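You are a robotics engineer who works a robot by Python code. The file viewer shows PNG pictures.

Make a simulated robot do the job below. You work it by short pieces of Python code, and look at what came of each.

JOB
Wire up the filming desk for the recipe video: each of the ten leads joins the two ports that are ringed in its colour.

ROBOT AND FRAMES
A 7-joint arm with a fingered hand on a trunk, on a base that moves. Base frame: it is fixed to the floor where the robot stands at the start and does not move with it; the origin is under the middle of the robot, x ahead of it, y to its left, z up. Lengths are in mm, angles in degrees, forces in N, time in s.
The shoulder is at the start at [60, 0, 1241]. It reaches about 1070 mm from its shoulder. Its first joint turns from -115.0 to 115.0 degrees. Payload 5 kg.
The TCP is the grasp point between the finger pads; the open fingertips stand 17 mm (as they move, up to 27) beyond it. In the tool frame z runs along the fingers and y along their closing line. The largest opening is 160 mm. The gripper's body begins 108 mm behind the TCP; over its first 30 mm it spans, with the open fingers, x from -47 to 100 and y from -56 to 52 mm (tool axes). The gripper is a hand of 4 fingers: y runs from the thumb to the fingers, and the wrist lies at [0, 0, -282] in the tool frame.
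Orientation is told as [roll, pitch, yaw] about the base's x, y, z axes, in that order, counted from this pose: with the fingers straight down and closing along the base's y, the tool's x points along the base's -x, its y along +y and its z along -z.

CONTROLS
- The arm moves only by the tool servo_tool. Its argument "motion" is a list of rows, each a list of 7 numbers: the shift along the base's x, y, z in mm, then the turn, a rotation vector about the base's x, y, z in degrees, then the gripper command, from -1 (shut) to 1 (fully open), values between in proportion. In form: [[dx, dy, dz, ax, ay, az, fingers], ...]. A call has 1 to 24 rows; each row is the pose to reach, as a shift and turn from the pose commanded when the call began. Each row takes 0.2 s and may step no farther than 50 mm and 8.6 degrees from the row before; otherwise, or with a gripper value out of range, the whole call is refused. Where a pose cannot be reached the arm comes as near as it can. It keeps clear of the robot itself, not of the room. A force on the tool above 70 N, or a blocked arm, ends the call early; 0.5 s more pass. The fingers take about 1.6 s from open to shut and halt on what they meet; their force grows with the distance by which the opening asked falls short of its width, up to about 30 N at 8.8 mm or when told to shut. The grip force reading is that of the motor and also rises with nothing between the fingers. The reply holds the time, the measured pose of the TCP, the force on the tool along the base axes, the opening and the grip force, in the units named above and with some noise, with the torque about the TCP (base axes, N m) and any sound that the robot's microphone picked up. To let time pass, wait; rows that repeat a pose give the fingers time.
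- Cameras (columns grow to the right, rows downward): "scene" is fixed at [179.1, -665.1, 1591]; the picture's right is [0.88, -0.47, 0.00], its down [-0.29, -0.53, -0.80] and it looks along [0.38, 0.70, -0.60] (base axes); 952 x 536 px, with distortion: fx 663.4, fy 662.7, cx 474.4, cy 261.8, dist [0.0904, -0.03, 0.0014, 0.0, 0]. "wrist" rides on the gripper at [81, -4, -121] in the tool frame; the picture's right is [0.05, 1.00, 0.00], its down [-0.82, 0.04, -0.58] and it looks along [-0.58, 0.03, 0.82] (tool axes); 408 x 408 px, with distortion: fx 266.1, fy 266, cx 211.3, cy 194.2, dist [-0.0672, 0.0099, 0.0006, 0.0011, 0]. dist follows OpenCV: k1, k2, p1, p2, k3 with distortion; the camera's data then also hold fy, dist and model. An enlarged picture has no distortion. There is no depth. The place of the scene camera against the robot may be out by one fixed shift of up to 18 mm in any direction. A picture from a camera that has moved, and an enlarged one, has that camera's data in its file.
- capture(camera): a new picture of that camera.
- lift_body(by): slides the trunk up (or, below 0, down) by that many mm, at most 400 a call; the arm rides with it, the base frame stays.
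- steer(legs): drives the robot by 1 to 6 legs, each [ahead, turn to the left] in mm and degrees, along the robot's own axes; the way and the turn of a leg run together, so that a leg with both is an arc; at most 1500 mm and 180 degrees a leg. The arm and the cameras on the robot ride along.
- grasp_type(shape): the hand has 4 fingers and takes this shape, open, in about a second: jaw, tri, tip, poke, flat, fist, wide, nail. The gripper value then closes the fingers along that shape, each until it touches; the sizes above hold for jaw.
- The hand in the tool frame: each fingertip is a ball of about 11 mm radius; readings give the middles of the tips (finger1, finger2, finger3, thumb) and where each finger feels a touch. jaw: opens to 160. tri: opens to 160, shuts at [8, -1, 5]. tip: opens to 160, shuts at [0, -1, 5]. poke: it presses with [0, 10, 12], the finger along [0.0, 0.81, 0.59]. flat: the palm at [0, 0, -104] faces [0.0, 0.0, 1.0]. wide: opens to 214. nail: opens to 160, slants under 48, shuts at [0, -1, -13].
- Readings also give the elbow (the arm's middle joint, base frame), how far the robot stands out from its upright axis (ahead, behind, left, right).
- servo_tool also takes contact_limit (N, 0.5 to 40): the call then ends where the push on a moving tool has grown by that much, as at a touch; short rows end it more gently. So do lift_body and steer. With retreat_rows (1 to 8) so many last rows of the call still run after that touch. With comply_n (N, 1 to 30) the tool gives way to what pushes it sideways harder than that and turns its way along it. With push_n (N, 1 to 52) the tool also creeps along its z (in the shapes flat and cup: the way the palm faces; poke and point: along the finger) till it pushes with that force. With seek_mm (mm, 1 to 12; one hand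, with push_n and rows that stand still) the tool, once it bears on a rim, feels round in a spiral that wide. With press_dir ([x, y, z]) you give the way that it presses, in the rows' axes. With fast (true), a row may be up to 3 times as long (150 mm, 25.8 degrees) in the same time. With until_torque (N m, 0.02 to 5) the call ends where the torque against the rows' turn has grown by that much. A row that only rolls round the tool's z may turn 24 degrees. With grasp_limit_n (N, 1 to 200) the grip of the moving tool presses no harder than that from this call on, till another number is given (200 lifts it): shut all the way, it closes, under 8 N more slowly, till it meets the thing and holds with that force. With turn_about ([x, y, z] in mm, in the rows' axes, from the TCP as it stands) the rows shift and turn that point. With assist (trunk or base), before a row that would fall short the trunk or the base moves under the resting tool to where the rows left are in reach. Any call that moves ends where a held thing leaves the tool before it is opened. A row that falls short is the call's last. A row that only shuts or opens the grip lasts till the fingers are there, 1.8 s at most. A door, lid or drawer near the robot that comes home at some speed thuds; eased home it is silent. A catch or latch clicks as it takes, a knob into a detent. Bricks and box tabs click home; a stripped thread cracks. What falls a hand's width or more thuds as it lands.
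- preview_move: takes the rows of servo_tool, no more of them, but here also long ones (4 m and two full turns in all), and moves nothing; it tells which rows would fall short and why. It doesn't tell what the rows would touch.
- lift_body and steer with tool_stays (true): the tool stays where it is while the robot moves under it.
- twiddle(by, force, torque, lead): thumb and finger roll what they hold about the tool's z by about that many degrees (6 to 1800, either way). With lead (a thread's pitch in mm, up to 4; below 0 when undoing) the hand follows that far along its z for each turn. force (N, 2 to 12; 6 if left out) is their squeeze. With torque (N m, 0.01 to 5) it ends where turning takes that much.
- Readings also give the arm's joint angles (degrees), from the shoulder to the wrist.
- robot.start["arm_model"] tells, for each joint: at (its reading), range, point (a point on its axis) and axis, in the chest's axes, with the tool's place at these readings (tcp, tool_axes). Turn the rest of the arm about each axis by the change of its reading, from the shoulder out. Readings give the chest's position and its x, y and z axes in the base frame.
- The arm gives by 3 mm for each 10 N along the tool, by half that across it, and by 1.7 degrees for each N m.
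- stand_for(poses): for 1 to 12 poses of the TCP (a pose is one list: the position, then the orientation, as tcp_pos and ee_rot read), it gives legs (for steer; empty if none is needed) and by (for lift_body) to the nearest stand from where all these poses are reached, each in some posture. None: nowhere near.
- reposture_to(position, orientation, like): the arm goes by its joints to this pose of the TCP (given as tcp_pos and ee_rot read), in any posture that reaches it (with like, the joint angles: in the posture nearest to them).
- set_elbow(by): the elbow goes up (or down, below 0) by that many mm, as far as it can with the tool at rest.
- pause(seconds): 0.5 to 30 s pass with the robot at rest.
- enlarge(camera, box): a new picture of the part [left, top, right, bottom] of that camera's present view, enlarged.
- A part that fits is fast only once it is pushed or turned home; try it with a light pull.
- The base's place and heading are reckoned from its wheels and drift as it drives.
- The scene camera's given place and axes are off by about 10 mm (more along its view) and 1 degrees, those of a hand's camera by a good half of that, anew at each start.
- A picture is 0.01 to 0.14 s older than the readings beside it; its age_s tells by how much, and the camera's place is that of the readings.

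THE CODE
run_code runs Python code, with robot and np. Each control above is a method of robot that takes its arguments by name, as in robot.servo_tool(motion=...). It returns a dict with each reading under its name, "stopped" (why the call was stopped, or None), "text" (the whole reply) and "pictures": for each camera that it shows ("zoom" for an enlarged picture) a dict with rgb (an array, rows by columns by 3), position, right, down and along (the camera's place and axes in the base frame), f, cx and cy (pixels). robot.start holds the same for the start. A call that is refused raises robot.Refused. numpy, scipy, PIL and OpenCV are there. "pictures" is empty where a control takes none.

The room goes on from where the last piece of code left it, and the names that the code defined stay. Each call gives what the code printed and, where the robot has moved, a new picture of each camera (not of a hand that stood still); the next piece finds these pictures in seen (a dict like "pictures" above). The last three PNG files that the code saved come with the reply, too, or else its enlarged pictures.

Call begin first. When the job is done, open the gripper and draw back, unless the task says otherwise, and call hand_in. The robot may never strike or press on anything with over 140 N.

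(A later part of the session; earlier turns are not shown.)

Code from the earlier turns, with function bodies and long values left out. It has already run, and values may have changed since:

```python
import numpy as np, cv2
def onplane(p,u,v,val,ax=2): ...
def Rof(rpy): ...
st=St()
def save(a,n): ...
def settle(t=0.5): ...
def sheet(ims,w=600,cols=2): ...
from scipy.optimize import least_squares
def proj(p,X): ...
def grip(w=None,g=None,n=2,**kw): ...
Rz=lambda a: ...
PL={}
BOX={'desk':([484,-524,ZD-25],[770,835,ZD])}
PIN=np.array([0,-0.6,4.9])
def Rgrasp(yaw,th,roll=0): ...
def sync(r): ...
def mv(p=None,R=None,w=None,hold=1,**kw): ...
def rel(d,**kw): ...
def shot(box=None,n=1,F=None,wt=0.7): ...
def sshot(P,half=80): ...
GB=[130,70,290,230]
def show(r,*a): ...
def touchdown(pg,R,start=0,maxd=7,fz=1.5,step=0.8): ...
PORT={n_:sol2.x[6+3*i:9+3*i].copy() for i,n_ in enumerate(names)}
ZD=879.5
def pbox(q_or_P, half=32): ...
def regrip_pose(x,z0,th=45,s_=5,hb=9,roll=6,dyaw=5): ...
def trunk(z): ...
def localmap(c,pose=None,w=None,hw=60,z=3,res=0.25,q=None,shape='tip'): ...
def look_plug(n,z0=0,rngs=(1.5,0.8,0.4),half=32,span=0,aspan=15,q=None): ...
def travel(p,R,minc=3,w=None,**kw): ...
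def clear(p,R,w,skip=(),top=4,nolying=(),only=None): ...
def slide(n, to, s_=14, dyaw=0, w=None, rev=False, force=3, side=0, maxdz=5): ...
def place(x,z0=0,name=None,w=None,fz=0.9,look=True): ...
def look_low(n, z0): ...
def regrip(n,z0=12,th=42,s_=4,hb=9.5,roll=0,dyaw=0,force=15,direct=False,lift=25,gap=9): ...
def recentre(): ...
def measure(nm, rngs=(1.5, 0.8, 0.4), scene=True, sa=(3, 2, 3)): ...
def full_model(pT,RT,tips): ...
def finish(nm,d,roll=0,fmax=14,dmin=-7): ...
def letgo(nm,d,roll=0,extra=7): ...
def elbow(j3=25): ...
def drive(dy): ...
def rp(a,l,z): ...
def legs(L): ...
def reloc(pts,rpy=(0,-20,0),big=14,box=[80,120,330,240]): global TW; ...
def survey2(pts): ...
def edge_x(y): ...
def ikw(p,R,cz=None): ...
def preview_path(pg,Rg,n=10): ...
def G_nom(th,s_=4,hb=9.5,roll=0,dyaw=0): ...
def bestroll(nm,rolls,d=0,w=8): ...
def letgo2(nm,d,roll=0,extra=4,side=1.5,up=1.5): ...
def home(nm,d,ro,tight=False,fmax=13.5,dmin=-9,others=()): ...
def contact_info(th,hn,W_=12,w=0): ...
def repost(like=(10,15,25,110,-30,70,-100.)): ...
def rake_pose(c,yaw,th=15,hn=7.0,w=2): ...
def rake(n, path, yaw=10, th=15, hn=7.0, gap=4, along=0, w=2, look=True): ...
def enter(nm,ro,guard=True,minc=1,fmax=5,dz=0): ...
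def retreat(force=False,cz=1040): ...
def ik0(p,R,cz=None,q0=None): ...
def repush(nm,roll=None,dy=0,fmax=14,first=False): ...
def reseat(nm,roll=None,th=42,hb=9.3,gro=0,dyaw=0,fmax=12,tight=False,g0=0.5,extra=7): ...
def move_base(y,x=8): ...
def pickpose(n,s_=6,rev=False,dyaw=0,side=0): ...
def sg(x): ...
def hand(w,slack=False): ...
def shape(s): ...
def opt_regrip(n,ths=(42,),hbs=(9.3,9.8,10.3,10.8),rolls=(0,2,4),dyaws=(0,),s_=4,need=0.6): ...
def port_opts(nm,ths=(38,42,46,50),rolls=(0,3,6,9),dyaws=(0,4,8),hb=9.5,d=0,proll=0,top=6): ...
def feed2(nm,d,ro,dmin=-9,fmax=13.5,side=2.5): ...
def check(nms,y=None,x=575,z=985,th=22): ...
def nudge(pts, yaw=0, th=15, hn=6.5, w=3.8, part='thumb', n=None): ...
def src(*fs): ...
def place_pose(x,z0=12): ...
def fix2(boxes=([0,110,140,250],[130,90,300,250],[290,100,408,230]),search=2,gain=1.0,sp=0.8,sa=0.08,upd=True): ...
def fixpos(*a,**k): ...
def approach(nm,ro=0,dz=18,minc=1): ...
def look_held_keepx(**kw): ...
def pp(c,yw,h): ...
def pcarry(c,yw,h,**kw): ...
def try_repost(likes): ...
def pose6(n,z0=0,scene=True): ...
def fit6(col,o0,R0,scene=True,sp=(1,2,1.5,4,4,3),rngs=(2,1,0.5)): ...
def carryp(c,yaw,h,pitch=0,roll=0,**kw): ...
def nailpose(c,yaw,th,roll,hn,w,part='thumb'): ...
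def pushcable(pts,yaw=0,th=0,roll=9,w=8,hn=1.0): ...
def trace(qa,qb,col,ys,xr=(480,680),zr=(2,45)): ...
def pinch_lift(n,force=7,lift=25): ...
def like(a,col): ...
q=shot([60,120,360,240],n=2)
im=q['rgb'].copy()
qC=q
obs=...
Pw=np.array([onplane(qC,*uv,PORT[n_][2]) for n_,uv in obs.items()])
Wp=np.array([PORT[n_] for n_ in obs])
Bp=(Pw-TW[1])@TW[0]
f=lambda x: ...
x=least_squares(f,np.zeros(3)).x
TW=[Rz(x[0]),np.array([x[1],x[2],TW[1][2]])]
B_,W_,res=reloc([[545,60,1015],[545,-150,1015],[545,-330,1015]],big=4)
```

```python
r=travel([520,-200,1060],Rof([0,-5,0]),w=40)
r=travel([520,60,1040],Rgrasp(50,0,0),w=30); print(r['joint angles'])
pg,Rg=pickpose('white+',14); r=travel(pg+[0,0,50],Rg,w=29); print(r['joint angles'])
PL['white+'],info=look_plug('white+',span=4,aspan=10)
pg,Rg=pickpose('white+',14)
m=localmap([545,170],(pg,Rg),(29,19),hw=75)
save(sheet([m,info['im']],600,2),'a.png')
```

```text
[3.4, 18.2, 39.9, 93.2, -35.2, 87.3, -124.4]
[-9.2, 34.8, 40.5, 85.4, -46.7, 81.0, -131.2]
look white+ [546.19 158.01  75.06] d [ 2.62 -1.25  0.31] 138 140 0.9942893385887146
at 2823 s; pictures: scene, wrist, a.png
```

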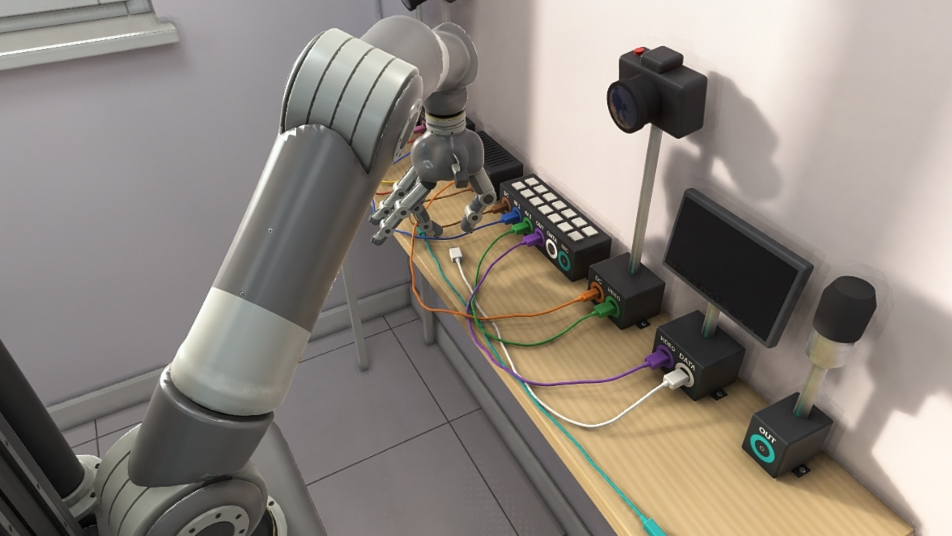

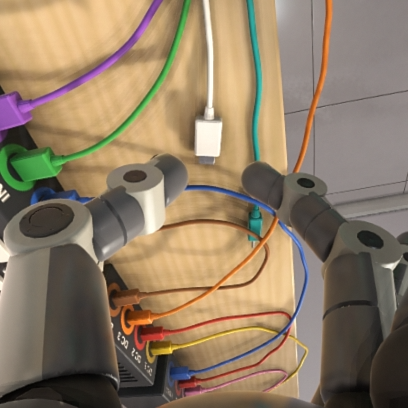

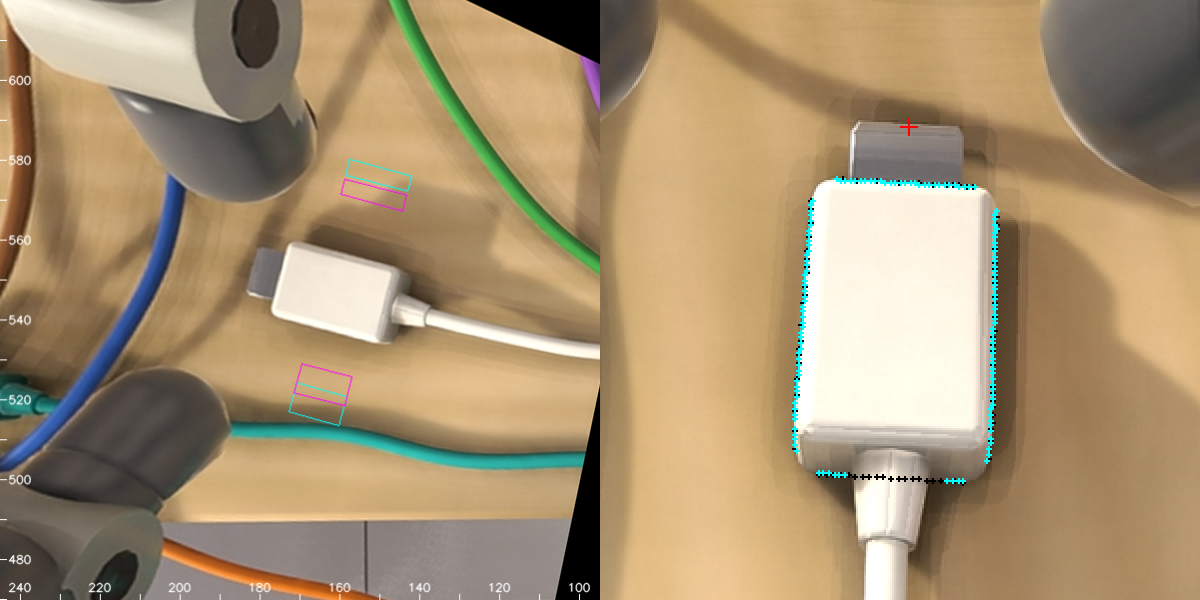

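```python
im=slide('white+',[564,157,68],s_=12,w=26,side=-1.0)
m=localmap([545,170],hw=75)
save(sheet([m,im],600,2),'a.png')
```

```text
[(34.1, 'thumb', 'boot_S_green'), (43.4, 'thumb', 'plug_S_green')]
down -0.3 w 27.5 gf 0.1 F [0.21, -0.04, 1.13] tips [-0.1, 24.4, 5.7] [0.0, -25.8, 3.8] [30.1, 121.5, -11.9] touch [None, None, None, [0.9, -28.5, 19.2]] 
w 13.6 gf 3.1 F [0.25, -0.2, 1.44] tips [0.1, 19.1, 5.9] [0.2, -18.4, 4.8] [30.9, 111.7, -4.1] touch [None, [-0.3, 10.1, 7.0], None, [-0.6, -12.0, 10.4]] 
w 13.5 gf 3.0 F [-0.02, -0.01, 0.71] tips [0.1, 18.8, 6.6] [0.2, -18.4, 4.8] [30.5, 110.8, -3.7] touch [None, [-0.3, 10.2, 7.3], None, [-0.6, -10.4, 8.4]] 
look white+ [563.74 157.8   68.25] d [-0.26  0.8   0.25] 133 136 0.9851604104042053
at 2836 s; pictures: scene, wrist, a.png
```

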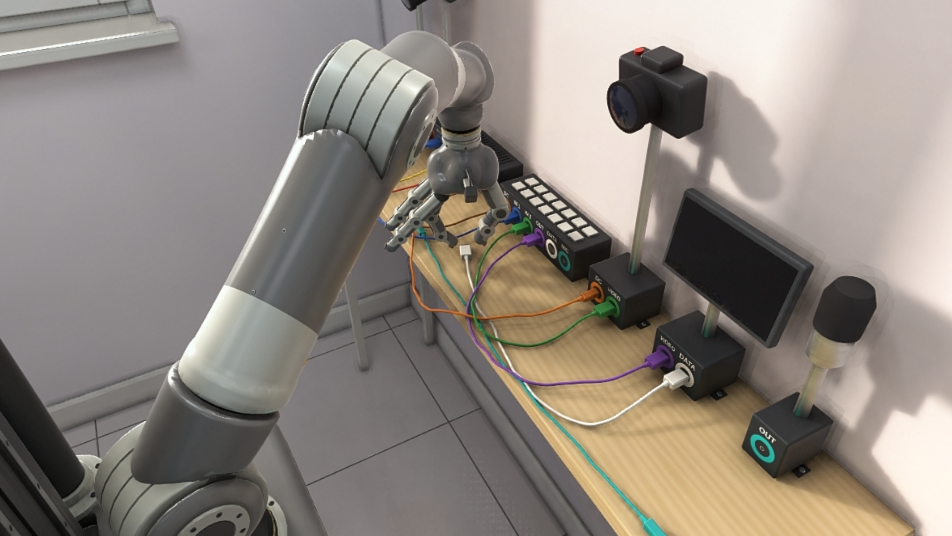

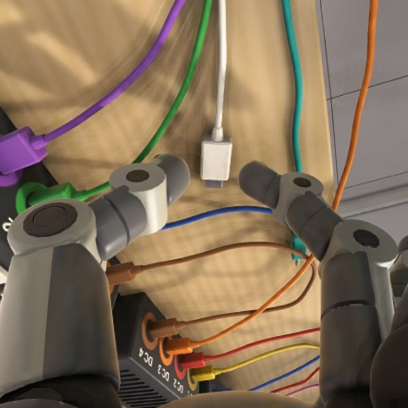

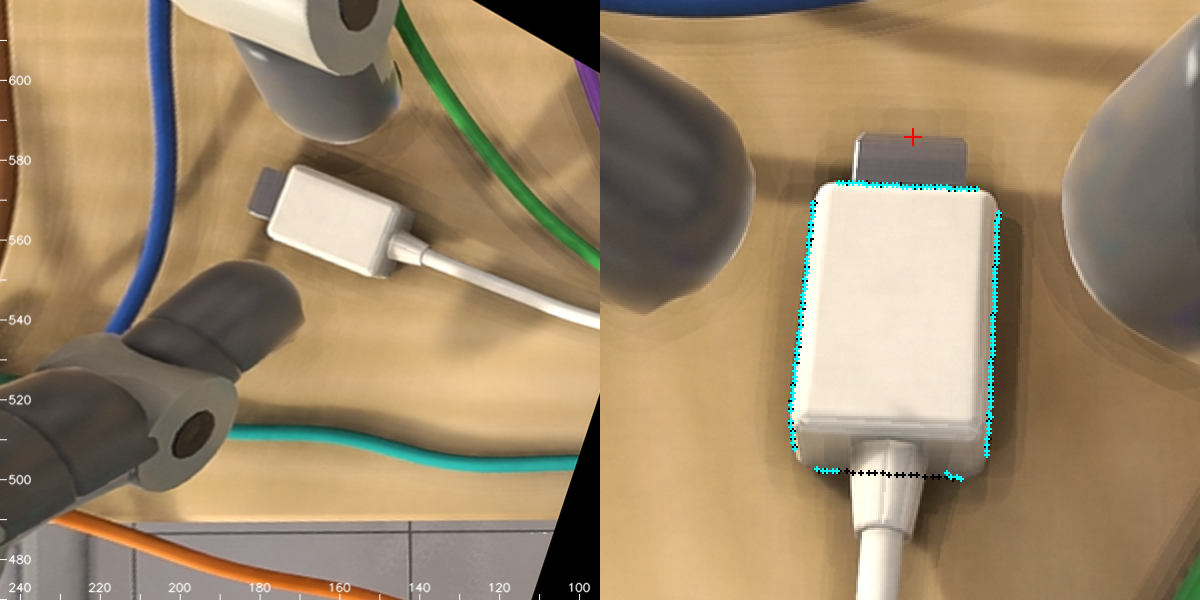

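```python
r=rel([0,0,25],step=8)
r=travel([505,200,965],Rgrasp(75,12,0),w=90,guard=False); print(r['joint angles'])
q1=shot(pbox([518,240,886],55)); z1=sshot(np.array([518,240,886.]),55)
r=travel([470,235,965],Rgrasp(20,20,0),w=90,guard=False); print(r['joint angles'])
q2=shot(pbox([518,240,886],55))
save(sheet([q1['rgb'],q2['rgb'],z1['rgb']],600,3),'a.png')
```

```text
[-1.8, 30.1, 48.9, 94.2, -35.7, 65.8, -125.9]
[-24.6, 20.0, 31.8, 103.4, -43.2, 52.4, -48.4]
at 2841 s; pictures: scene, wrist, a.png
```

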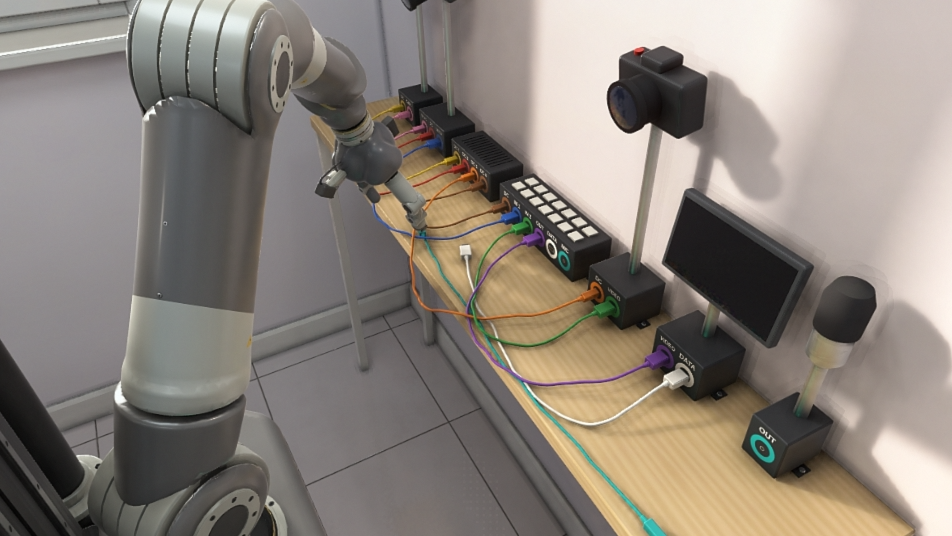

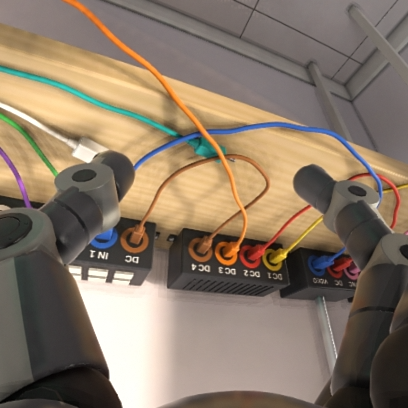

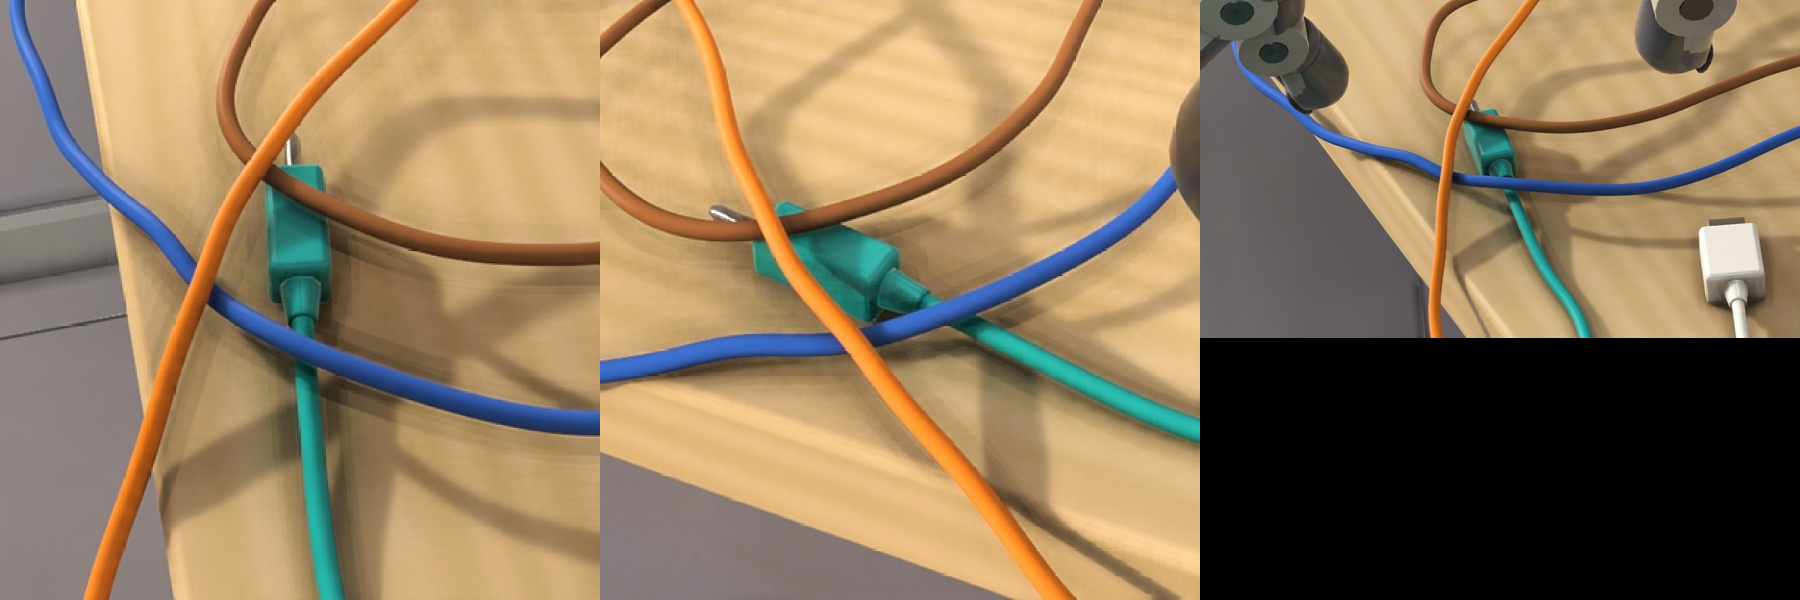

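```python
_like5=like
def like(a,col):
    if col=='teal':
        a=np.asarray(a,float); s=a.sum(-1)+8; gr=(a[...,1]-a[...,0])/s; br=(a[...,2]-a[...,0])/s; gb=(a[...,1]-a[...,2])/s
        return sg((gr-0.06)/0.012)*sg((br-0.03)/0.012)*sg((gb+0.04)/0.012)*sg((a.max(-1)-30)/5)
    return _like5(a,col)
r=travel([490,100,1050],Rof([0,-5,0]),w=40,guard=False)
r=travel([500,-250,1050],Rgrasp(-40,0,0),w=22); print(r['joint angles'])
pg,Rg=pickpose('teal-',14); r=travel(pg+[0,0,50],Rg,w=22); print(r['joint angles'])
PL['teal-'],info=look_plug('teal-',span=4,aspan=10)
r=travel([500,-450,960],Rgrasp(-90,0,0),w=100); 
q=shot(pbox([505,-470,ZD],75)); m=localmap([505,-470],hw=70,q=q,z=0)
save(sheet([m,info['im']],600,2),'a.png'); qE=q
```

```text
[13.0, -1.7, 5.3, 111.9, -21.2, 81.1, -78.3]
[21.0, 11.8, -5.0, 111.3, -16.9, 66.9, -44.8]
look teal- [ 516.57 -401.74  -87.06] d [ 0.31  0.   -0.02] 114 115 0.9521795511245728
at 2849 s; pictures: scene, wrist, a.png
```

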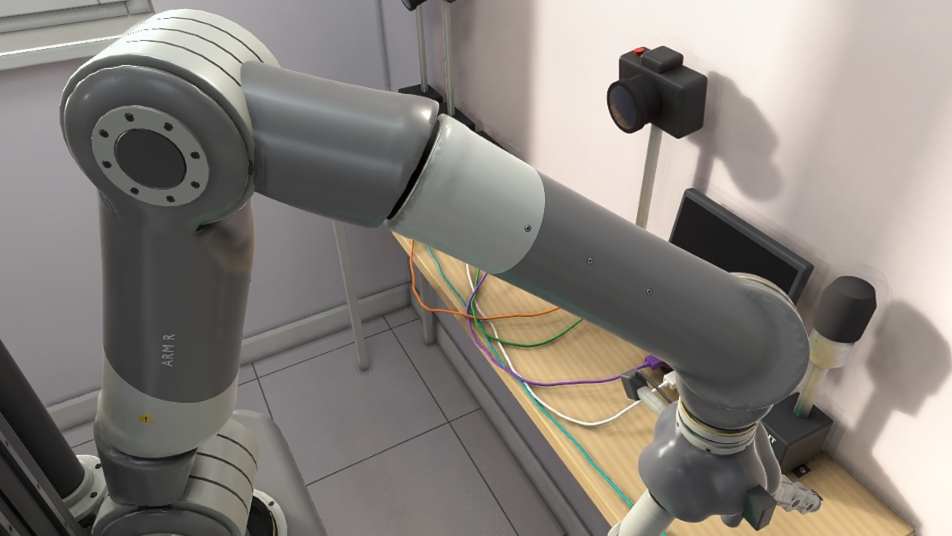

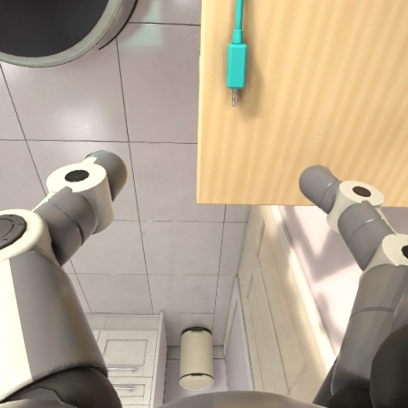

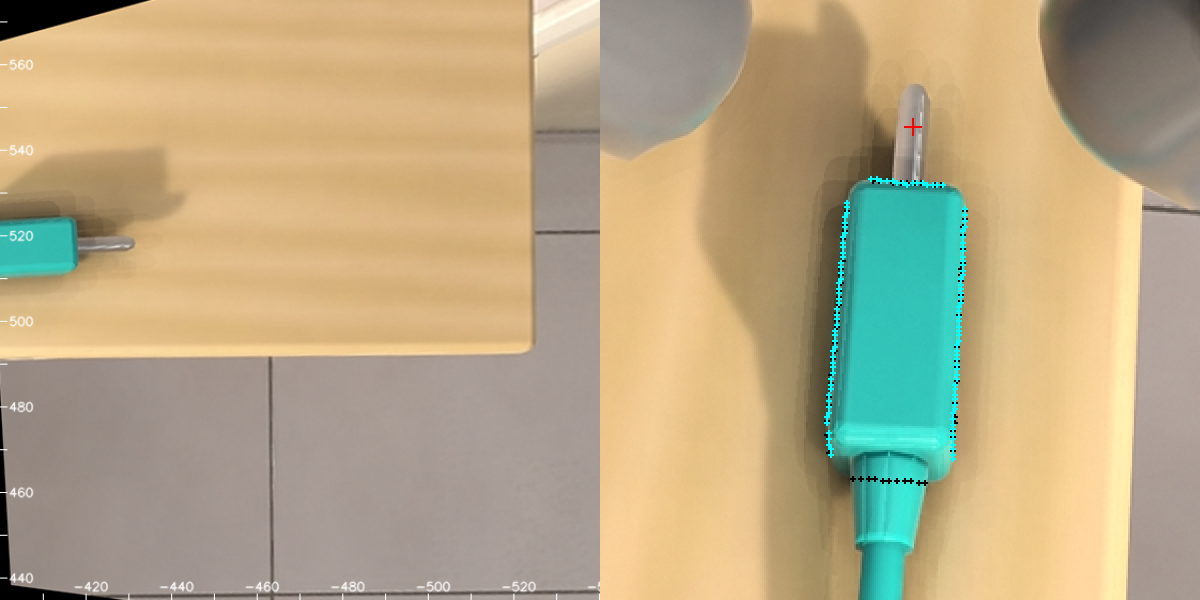

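```python
trunk(1120)
im=slide('teal-',[512,-452,-89],s_=12,w=21,force=4)
r=rel([0,0,40],step=10)
save(sheet([im,sshot(np.array([515,200,886.]),90)['rgb']],700,2),'a.png'); print(r['joint angles'])
```

```text
[(24.0, 'idleF', 'desk'), (24.0, 'idleR', 'desk')]
down -0.3 w 21.6 gf 0.0 F [0.22, 0.25, 1.58] tips [-0.4, 20.7, 5.9] [0.1, -23.6, 4.4] [30.2, 124.0, -16.0] touch [None, [2.3, 19.0, 17.9], None, None] 
w 9.1 gf 4.2 F [0.39, 0.34, 1.51] tips [0.4, 9.3, 5.6] [0.3, -22.1, 3.5] [30.2, 122.0, -12.0] touch [None, [0.9, 1.6, 8.6], None, [0.3, -11.2, 5.6]] 
w 8.3 gf 4.7 F [0.38, -0.22, 0.22] tips [0.4, 9.3, 5.6] [0.3, -22.1, 3.5] [29.6, 104.8, -1.7] touch [None, [0.2, 1.5, 6.1], None, [0.1, -10.0, 7.2]] 
look teal- [ 506.1  -451.7   -89.36] d [-5.9   0.3  -0.36] 109 111 0.9317059516906738
[26.3, 18.9, -5.3, 112.6, -12.9, 56.7, -45.8]
at 2869 s; pictures: scene, wrist, a.png
```

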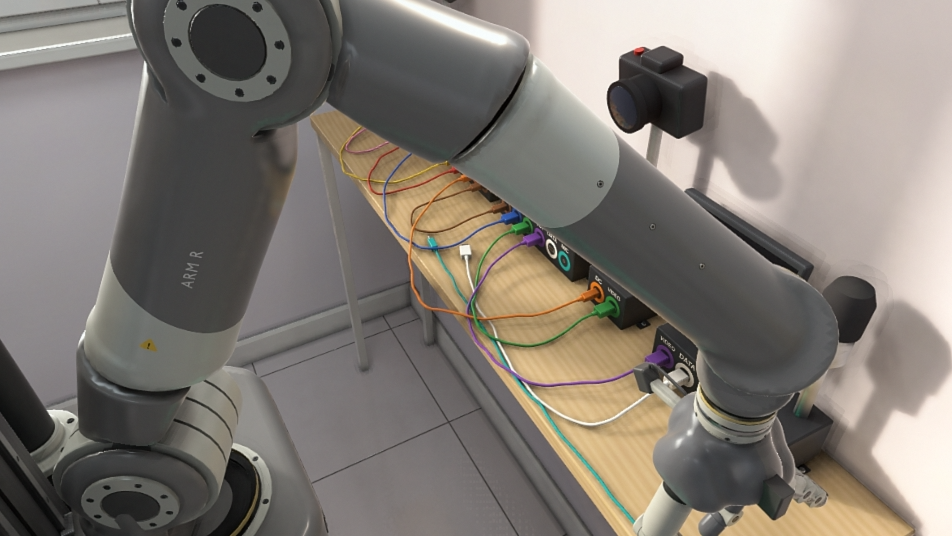

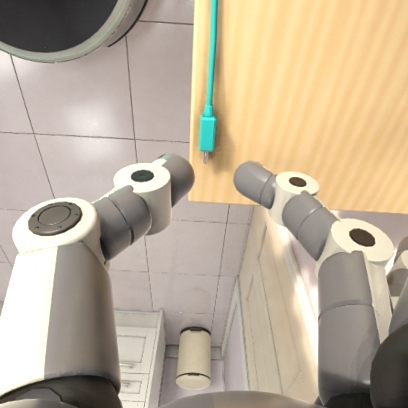

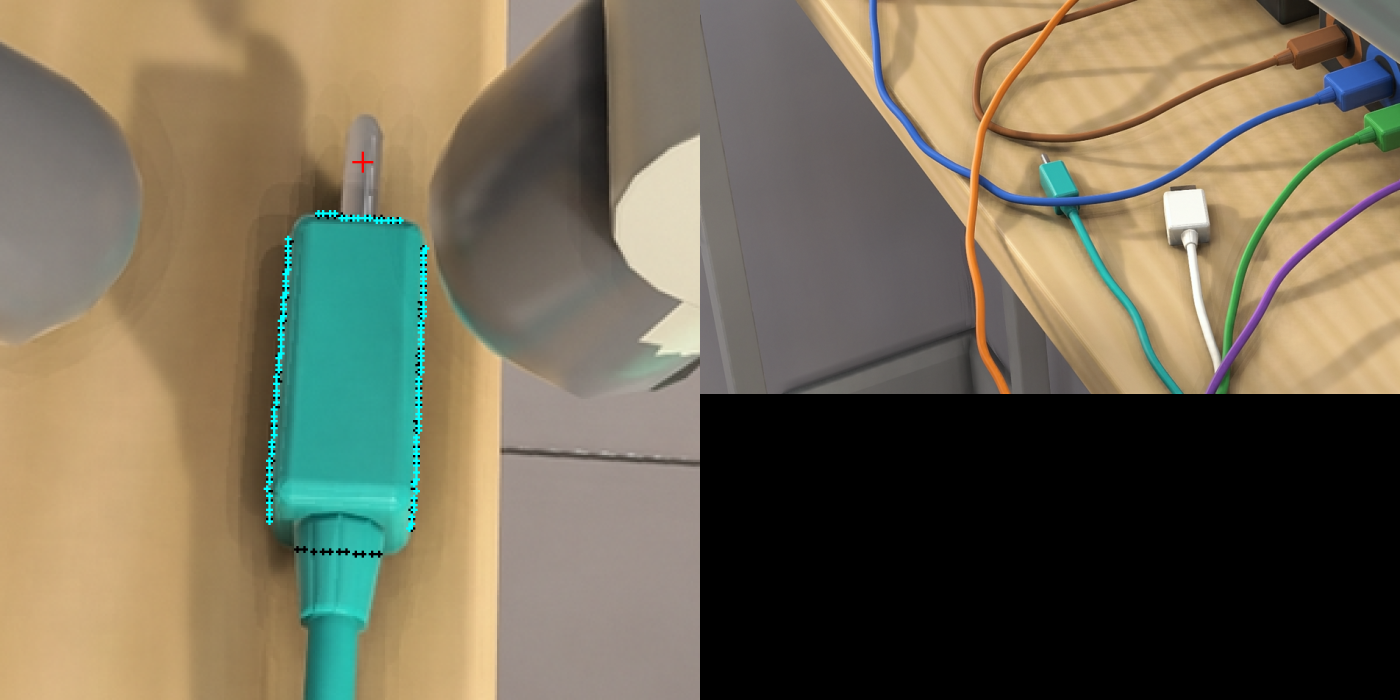

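```python
r=travel([500,-250,1050],Rgrasp(-40,0,0),w=30); trunk(1040)
r=travel([500,100,1040],Rgrasp(20,0,0),w=70)
r=travel([535,185,955],Rgrasp(60,0,0),w=70); print(r['joint angles'])
q1=shot(pbox([540,190,886],65)); PL['teal+']=np.array([517,208,85.]); 
PL['teal+'],i1=look_plug('teal+',span=10,aspan=15)
r=travel([530,170,955],Rgrasp(-10,0,0),w=70); print(r['joint angles'])
q2=shot(pbox([540,190,886],65)); PL['teal+'],i2=look_plug('teal+',span=3,aspan=8); PL['white+'],i3=look_plug('white+',span=3,aspan=8)
def tracex(qa,qb,col,xs,yr,zr=(2,45)):
    La=cv2.GaussianBlur(like(qa['rgb'],col).astype(np.float32),(0,0),3); Lb=cv2.GaussianBlur(like(qb['rgb'],col).astype(np.float32),(0,0),3); out=[]
    for x in xs:
        Y,Z=np.meshgrid(np.arange(*yr,0.5),np.arange(*zr,0.5)); G=np.stack([np.full(Y.shape,x),Y,ZD+Z],-1); s=1
        for q,L in((qa,La),(qb,Lb)):
            uv=proj(q,G).astype(np.float32); s=s*cv2.remap(L,uv[...,0],uv[...,1],cv2.INTER_LINEAR)
        s=cv2.GaussianBlur(s,(0,0),2); i=np.unravel_index(s.argmax(),s.shape); out.append((x,float(Y[i]),float(Z[i]),round(float(s[i]),2)))
    return out
print(tracex(q1,q2,'blue',range(495,600,10),(150,240)))
save(sheet([q1['rgb'],q2['rgb'],localmap([540,190],hw=60,q=q2,z=12)],600,3),'a.png')
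```

```text
[-14.8, 35.7, 35.3, 81.0, -42.5, 83.5, -119.5]
look teal+ [523.08 206.44  82.37] d [ 6.08 -1.56 -2.63] 103 113 0.9469951391220093
[-21.0, 29.0, 23.1, 87.5, -32.1, 75.3, -51.8]
look teal+ [522.24 206.14  81.83] d [-0.84 -0.31 -0.54] 117 119 0.9916718602180481
look white+ [563.24 157.3   68.21] d [-0.5  -0.5  -0.04] 141 142 0.9719175100326538
[(495, 226.0, 2.0, 0.88), (505, 203.5, 2.0, 0.84), (515, 189.0, 15.0, 0.84), (525, 185.0, 12.5, 0.79), (535, 181.5, 12.5, 0.74), (545, 179.0, 13.0, 0.7), (555, 178.0, 13.0, 0.69), (565, 178.0, 14.0, 0.71), (575, 178.5, 16.5, 0.68), (585, 181.0, 10.5, 0.23), (595, 182.0, 34.5, 0.0)]
at 2882 s; pictures: scene, wrist, a.png
```

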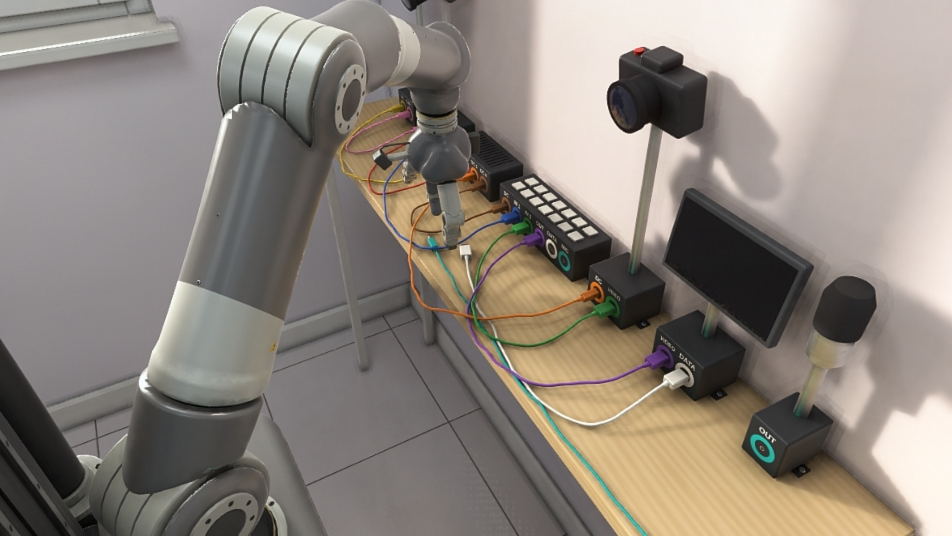

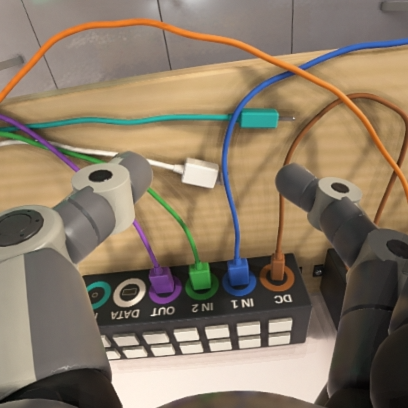

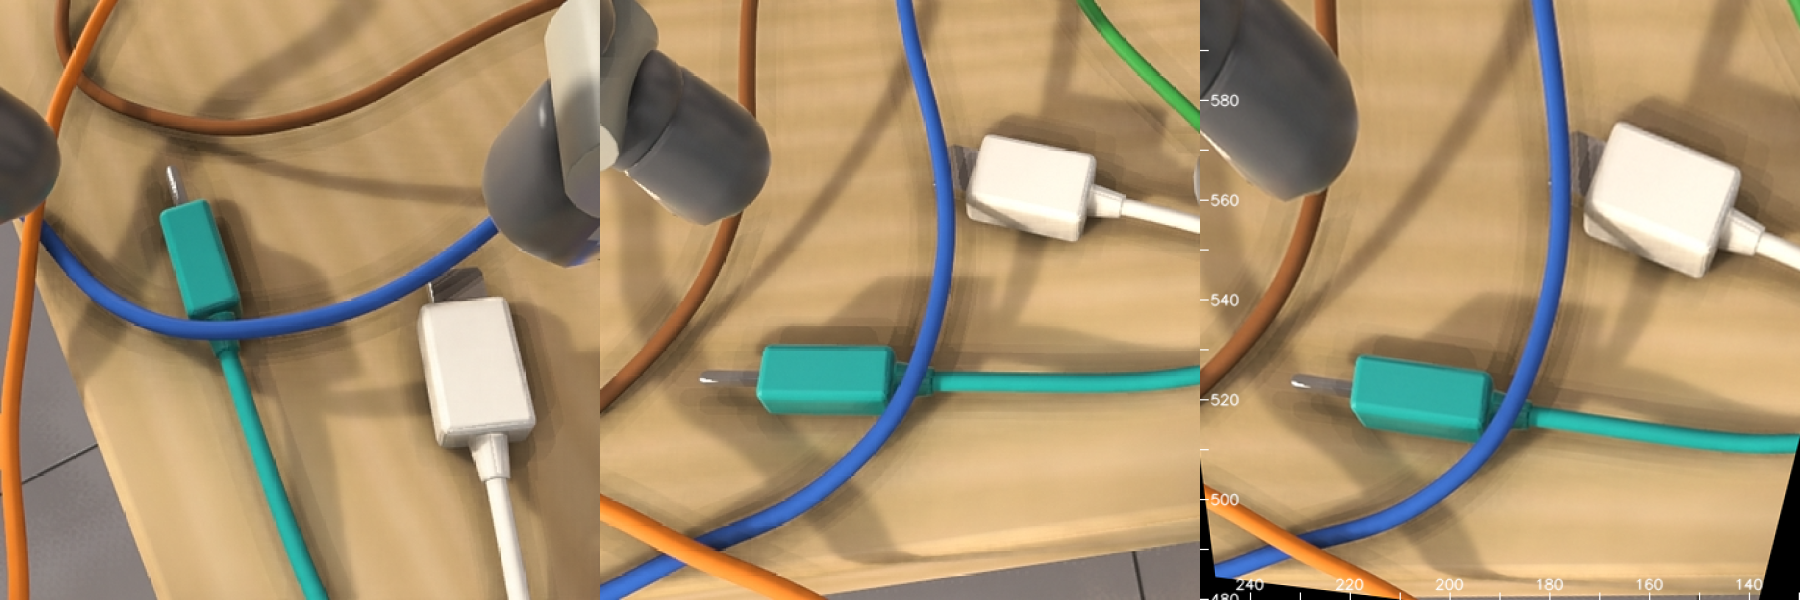

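```python
st.n=''; st.slack=False
Rb_=Rgrasp(-8,0,-1); pb_=np.array([541,180,ZD+14.1])-Rb_@PIN; print(PIN,clear(pb_,Rb_,14,top=5))
r=travel(pb_+[0,0,30],Rb_,w=14,guard=False); r=mv(pb_+[0,0,10],Rb_,step=5); ims=[shot(GB)['rgb']]
r=touchdown(pb_,Rb_,3,maxd=5,fz=1.0); ims.append(shot(GB)['rgb'])
save(sheet(ims+[sshot(np.array([540,185,886.]),50)['rgb']],500,3),'a.png')
```

```text
[ 0.  -0.6  4.9] [(-0.5, 'nails', 'desk'), (3.1, 'thumb', 'desk'), (3.9, 'finger', 'desk'), (4.4, 'thumb', 'white+'), (6.5, 'nails', 'white+')]
down 0.8 w 14.4 gf 0.1 F [-0.11, -0.1, 1.05] tips [-0.4, 16.5, 5.4] [-0.2, -19.7, 4.4] [29.9, 125.1, -14.4] touch [None, None, None, [-1.9, -23.2, 18.8]]
at 2888 s; pictures: scene, wrist, a.png
```

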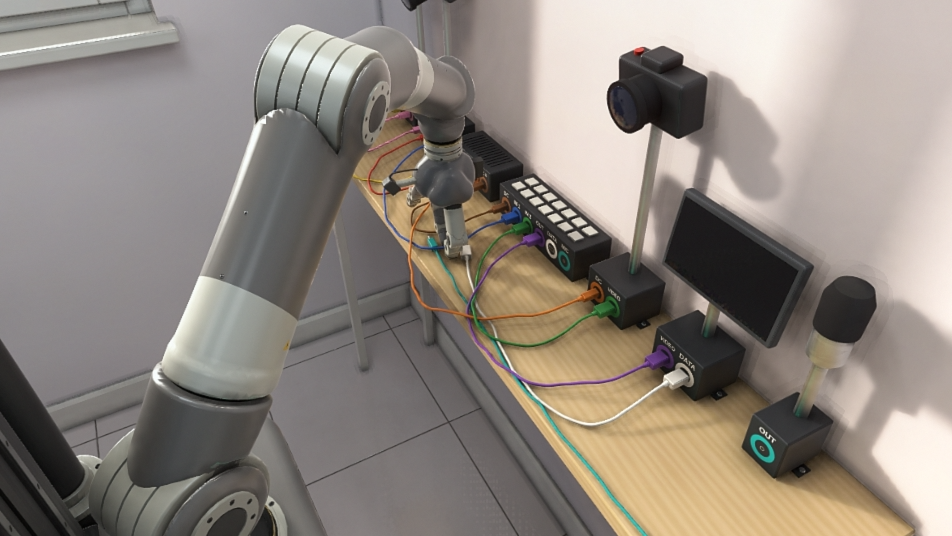

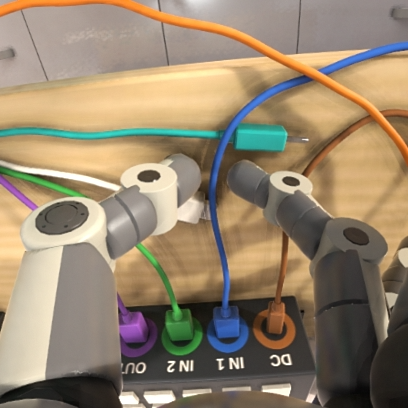

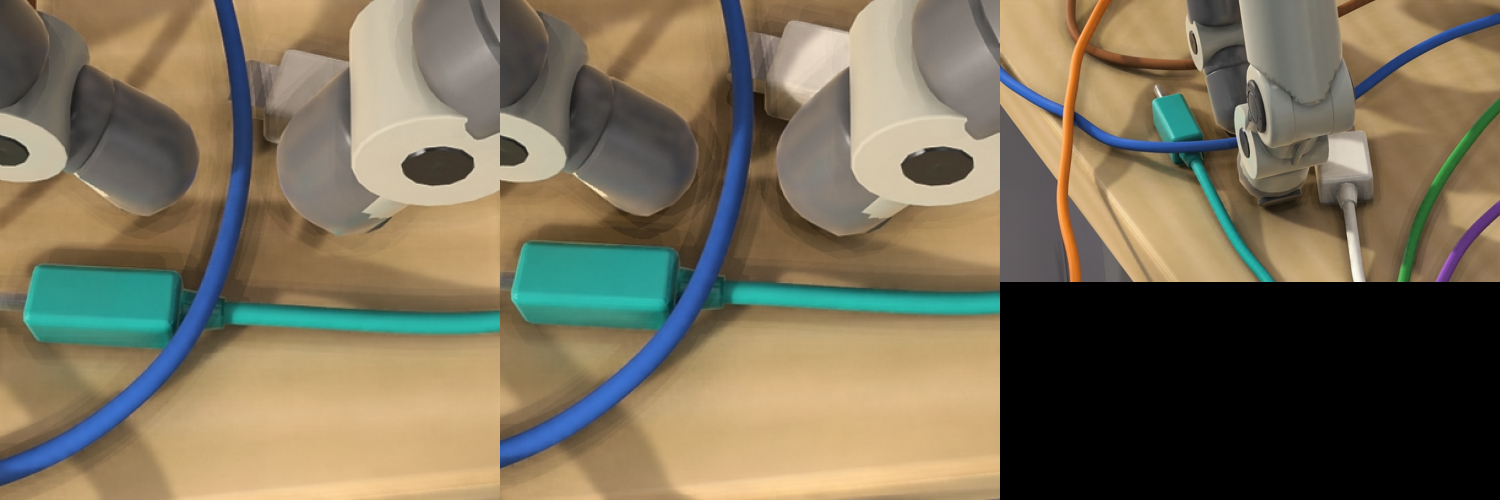

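```python
r=rel([0,0,0.5]); r=grip(5,grasp_limit_n=3); r=grip(g=-1,n=3,grasp_limit_n=3); r=settle(0.5); show(r,'shut'); ims=[shot(GB)['rgb']]
r=rel([0,0,16],step=4,hold=2); show(r,'up'); ims.append(shot(GB)['rgb'])
save(sheet(ims+[sshot(np.array([530,190,890.]),55)['rgb']],500,3),'a.png')
```

```text
shut w 0.0 gf 2.9 F [-0.39, -0.53, 3.01] tips [0.7, 11.4, 8.0] [0.2, -12.7, 5.1] [30.1, 110.9, -4.0] touch [None, None, None, [-1.8, -15.3, 20.0]] 
up w 0.0 gf 3.1 F [-0.5, -0.1, -0.06] tips [0.7, 11.4, 8.0] [0.2, -12.7, 5.1] [30.1, 110.9, -4.0] touch None
at 2893 s; pictures: scene, wrist, a.png
```

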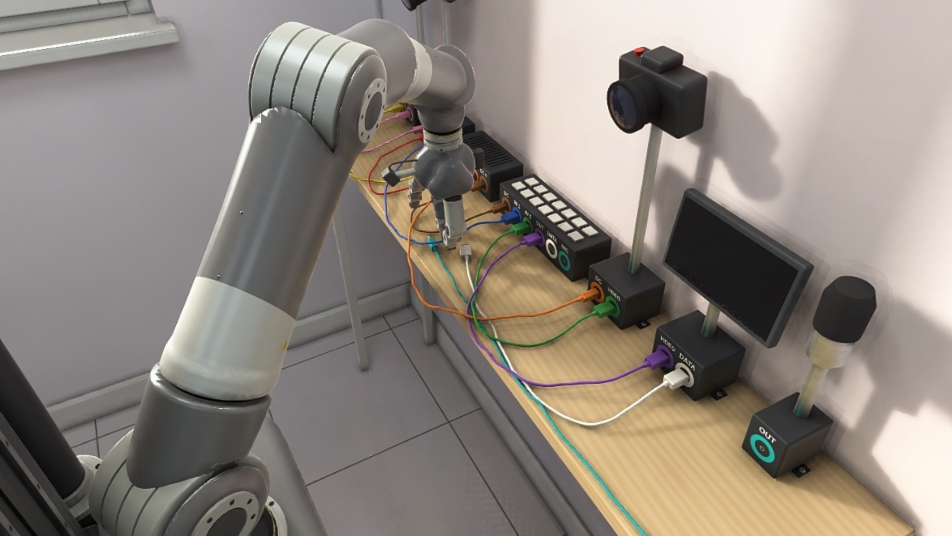

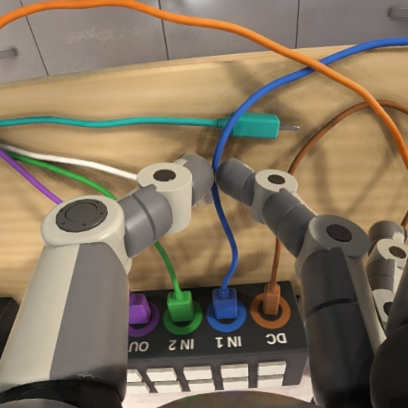

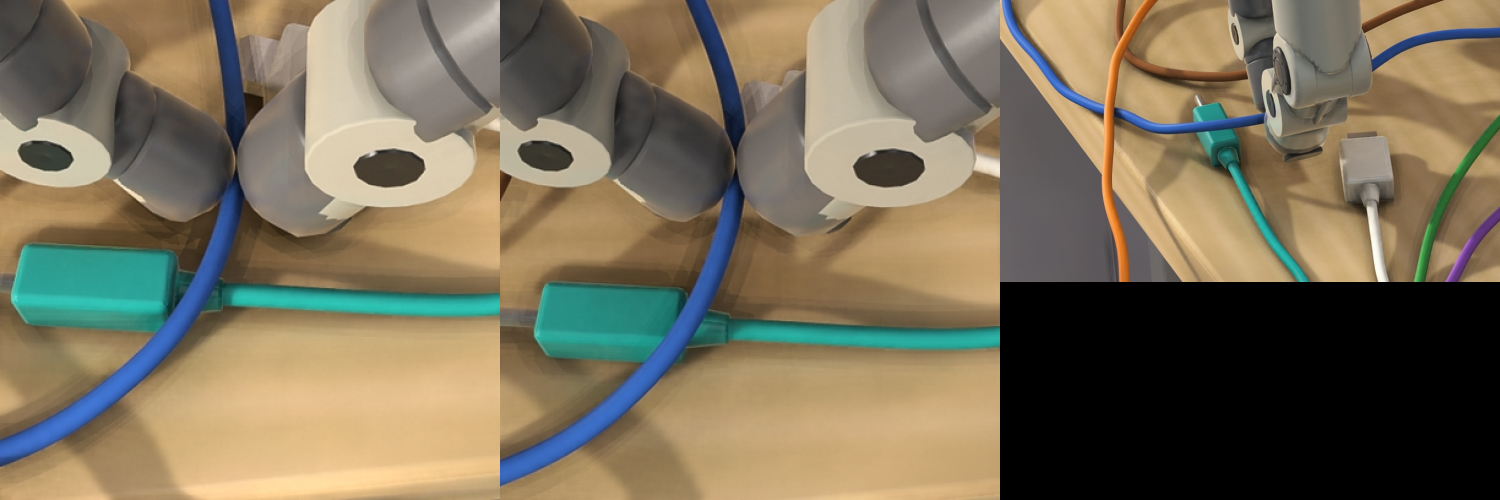

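```python
r=rel([3,22,0],step=5); r=rel([8,24,-2],step=5,hold=2); show(r,'over'); ims=[shot(GB)['rgb']]
r=grip(14,grasp_limit_n=8); st.w=14; r=settle(0.6); r=rel([0,0,35],step=8)
r=travel([530,180,960],Rgrasp(20,0,0),w=70,guard=False)
PL['teal+'],i2=look_plug('teal+',span=5,aspan=10); PL['white+'],i3=look_plug('white+',span=3,aspan=8)
save(sheet(ims+[localmap([540,200],hw=65,z=8),sshot(np.array([530,200,890.]),75)['rgb']],520,3),'a.png')
```

```text
over w 0.0 gf 2.9 F [-0.04, 0.18, -0.23] tips [0.7, 11.4, 8.0] [0.2, -12.7, 5.1] [30.1, 110.9, -4.0] touch None 
look teal+ [522.04 206.09  81.75] d [-0.19 -0.05 -0.08] 117 117 0.9913230538368225
look white+ [562.78 157.41  68.15] d [-0.46  0.11 -0.05] 143 143 0.9856845140457153
at 2901 s; pictures: scene, wrist, a.png
```

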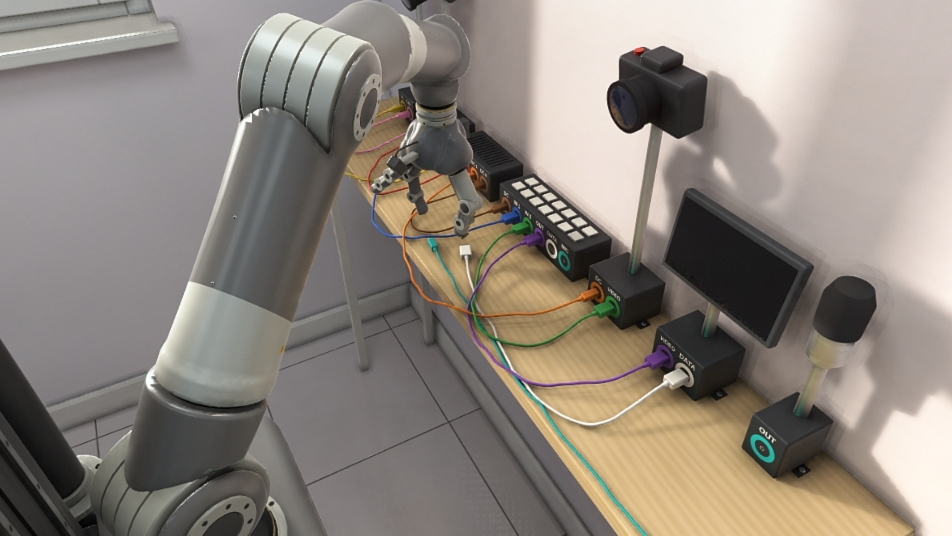

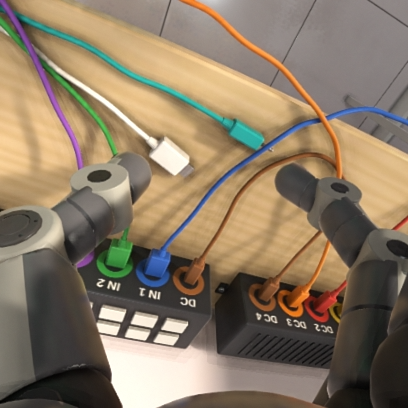

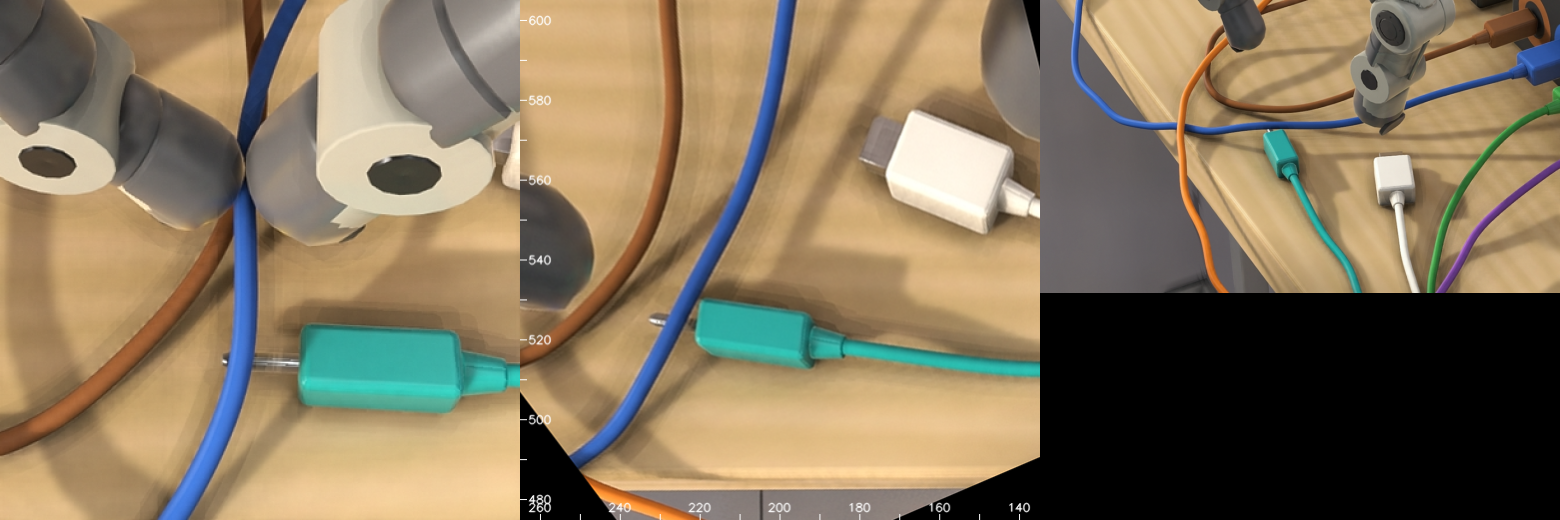

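```python
r=travel([500,100,1040],Rgrasp(10,0,0),w=30)
r=travel([500,-250,1050],Rgrasp(-40,0,0),w=21); trunk(1110)
pg,Rg=pickpose('teal-',12); r=travel(pg+[0,0,35],Rg,w=21); print(r['joint angles'])
PL['teal-'],info=look_plug('teal-',span=4,aspan=10)
def find_edge(q,y0,y1,xg):
    out=[]
    for y in np.linspace(y0,y1,7):
        xs=np.arange(xg-8,xg+10,0.1); G=np.stack([xs,np.full_like(xs,y),np.full_like(xs,ZD-1.5)],-1); uv=proj(q,G).astype(np.float32)
        a=cv2.remap(q['rgb'],uv[None,:,0],uv[None,:,1],cv2.INTER_LINEAR)[0].astype(float); k=a[:,0]-a[:,2]; g=np.convolve(k,np.r_[np.ones(6),-np.ones(6)],'same'); g[:8]=0; g[-8:]=0
        out.append((round(y),round(xs[g.argmax()],1),int(g.max()/6)))
    return out
q=shot(pbox([495,-460,ZD],55)); print(find_edge(q,-510,-420,492))
BOX['desk']=([492.8,-524,854.5],[770,835,879.5]); st.slack=True
for ins in (5.5,6.5,7.5):
    x=np.array([492.3+ins,-495,-90.])
    for hb,ro in((11.1,15),(10.5,15),(10.5,18)):
        P=regrip_pose(x,0,46,4,hb,ro,0); print(ins,hb,ro,[clear(*P,ww,nolying=['teal-'],top=2) for ww in (8,21)])
st.slack=False
save(sheet([q['rgb'],info['im']],600,2),'a.png')
```

```text
[26.2, 19.9, -5.8, 114.0, -11.3, 54.0, -45.3]
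look teal- [ 506.19 -452.32  -89.47] d [ 0.09 -0.62 -0.12] 114 114 0.9902424812316895
[(-510, np.float64(492.8), 43), (-495, np.float64(492.7), 41), (-480, np.float64(494.6), 33), (-465, np.float64(492.5), 44), (-450, np.float64(492.3), 38), (-435, np.float64(492.1), 38), (-420, np.float64(492.0), 37)]
5.5 11.1 15 [[(0.7, 'thumb', 'desk'), (2.5, 'nails', 'desk')], [(4.5, 'nails', 'desk'), (5.5, 'thumb', 'desk')]]
5.5 10.5 15 [[(0.4, 'thumb', 'desk'), (1.9, 'nails', 'desk')], [(3.9, 'nails', 'desk'), (5.3, 'thumb', 'desk')]]
5.5 10.5 18 [[(-0.2, 'thumb', 'desk'), (2.9, 'nails', 'desk')], [(4.7, 'thumb', 'desk'), (5.1, 'nails', 'desk')]]
6.5 11.1 15 [[(-0.1, 'thumb', 'desk'), (2.5, 'nails', 'desk')], [(4.5, 'nails', 'desk'), (4.5, 'thumb', 'desk')]]
6.5 10.5 15 [[(-0.4, 'thumb', 'desk'), (1.9, 'nails', 'desk')], [(3.9, 'nails', 'desk'), (4.3, 'thumb', 'desk')]]
6.5 10.5 18 [[(-1.1, 'thumb', 'desk'), (2.9, 'nails', 'desk')], [(3.7, 'thumb', 'desk'), (5.1, 'nails', 'desk')]]
7.5 11.1 15 [[(-0.8, 'thumb', 'desk'), (2.5, 'nails', 'desk')], [(3.6, 'thumb', 'desk'), (4.5, 'nails', 'desk')]]
7.5 10.5 15 [[(-1.2, 'thumb', 'desk'), (1.9, 'nails', 'desk')], [(3.4, 'thumb', 'desk'), (3.9, 'nails', 'desk')]]
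7.5 10.5 18 [[(-1.9, 'thumb', 'desk'), (2.9, 'nails', 'desk')], [(2.8, 'thumb', 'desk'), (5.1, 'nails', 'desk')]]
at 2911 s; pictures: scene, wrist, a.png
```

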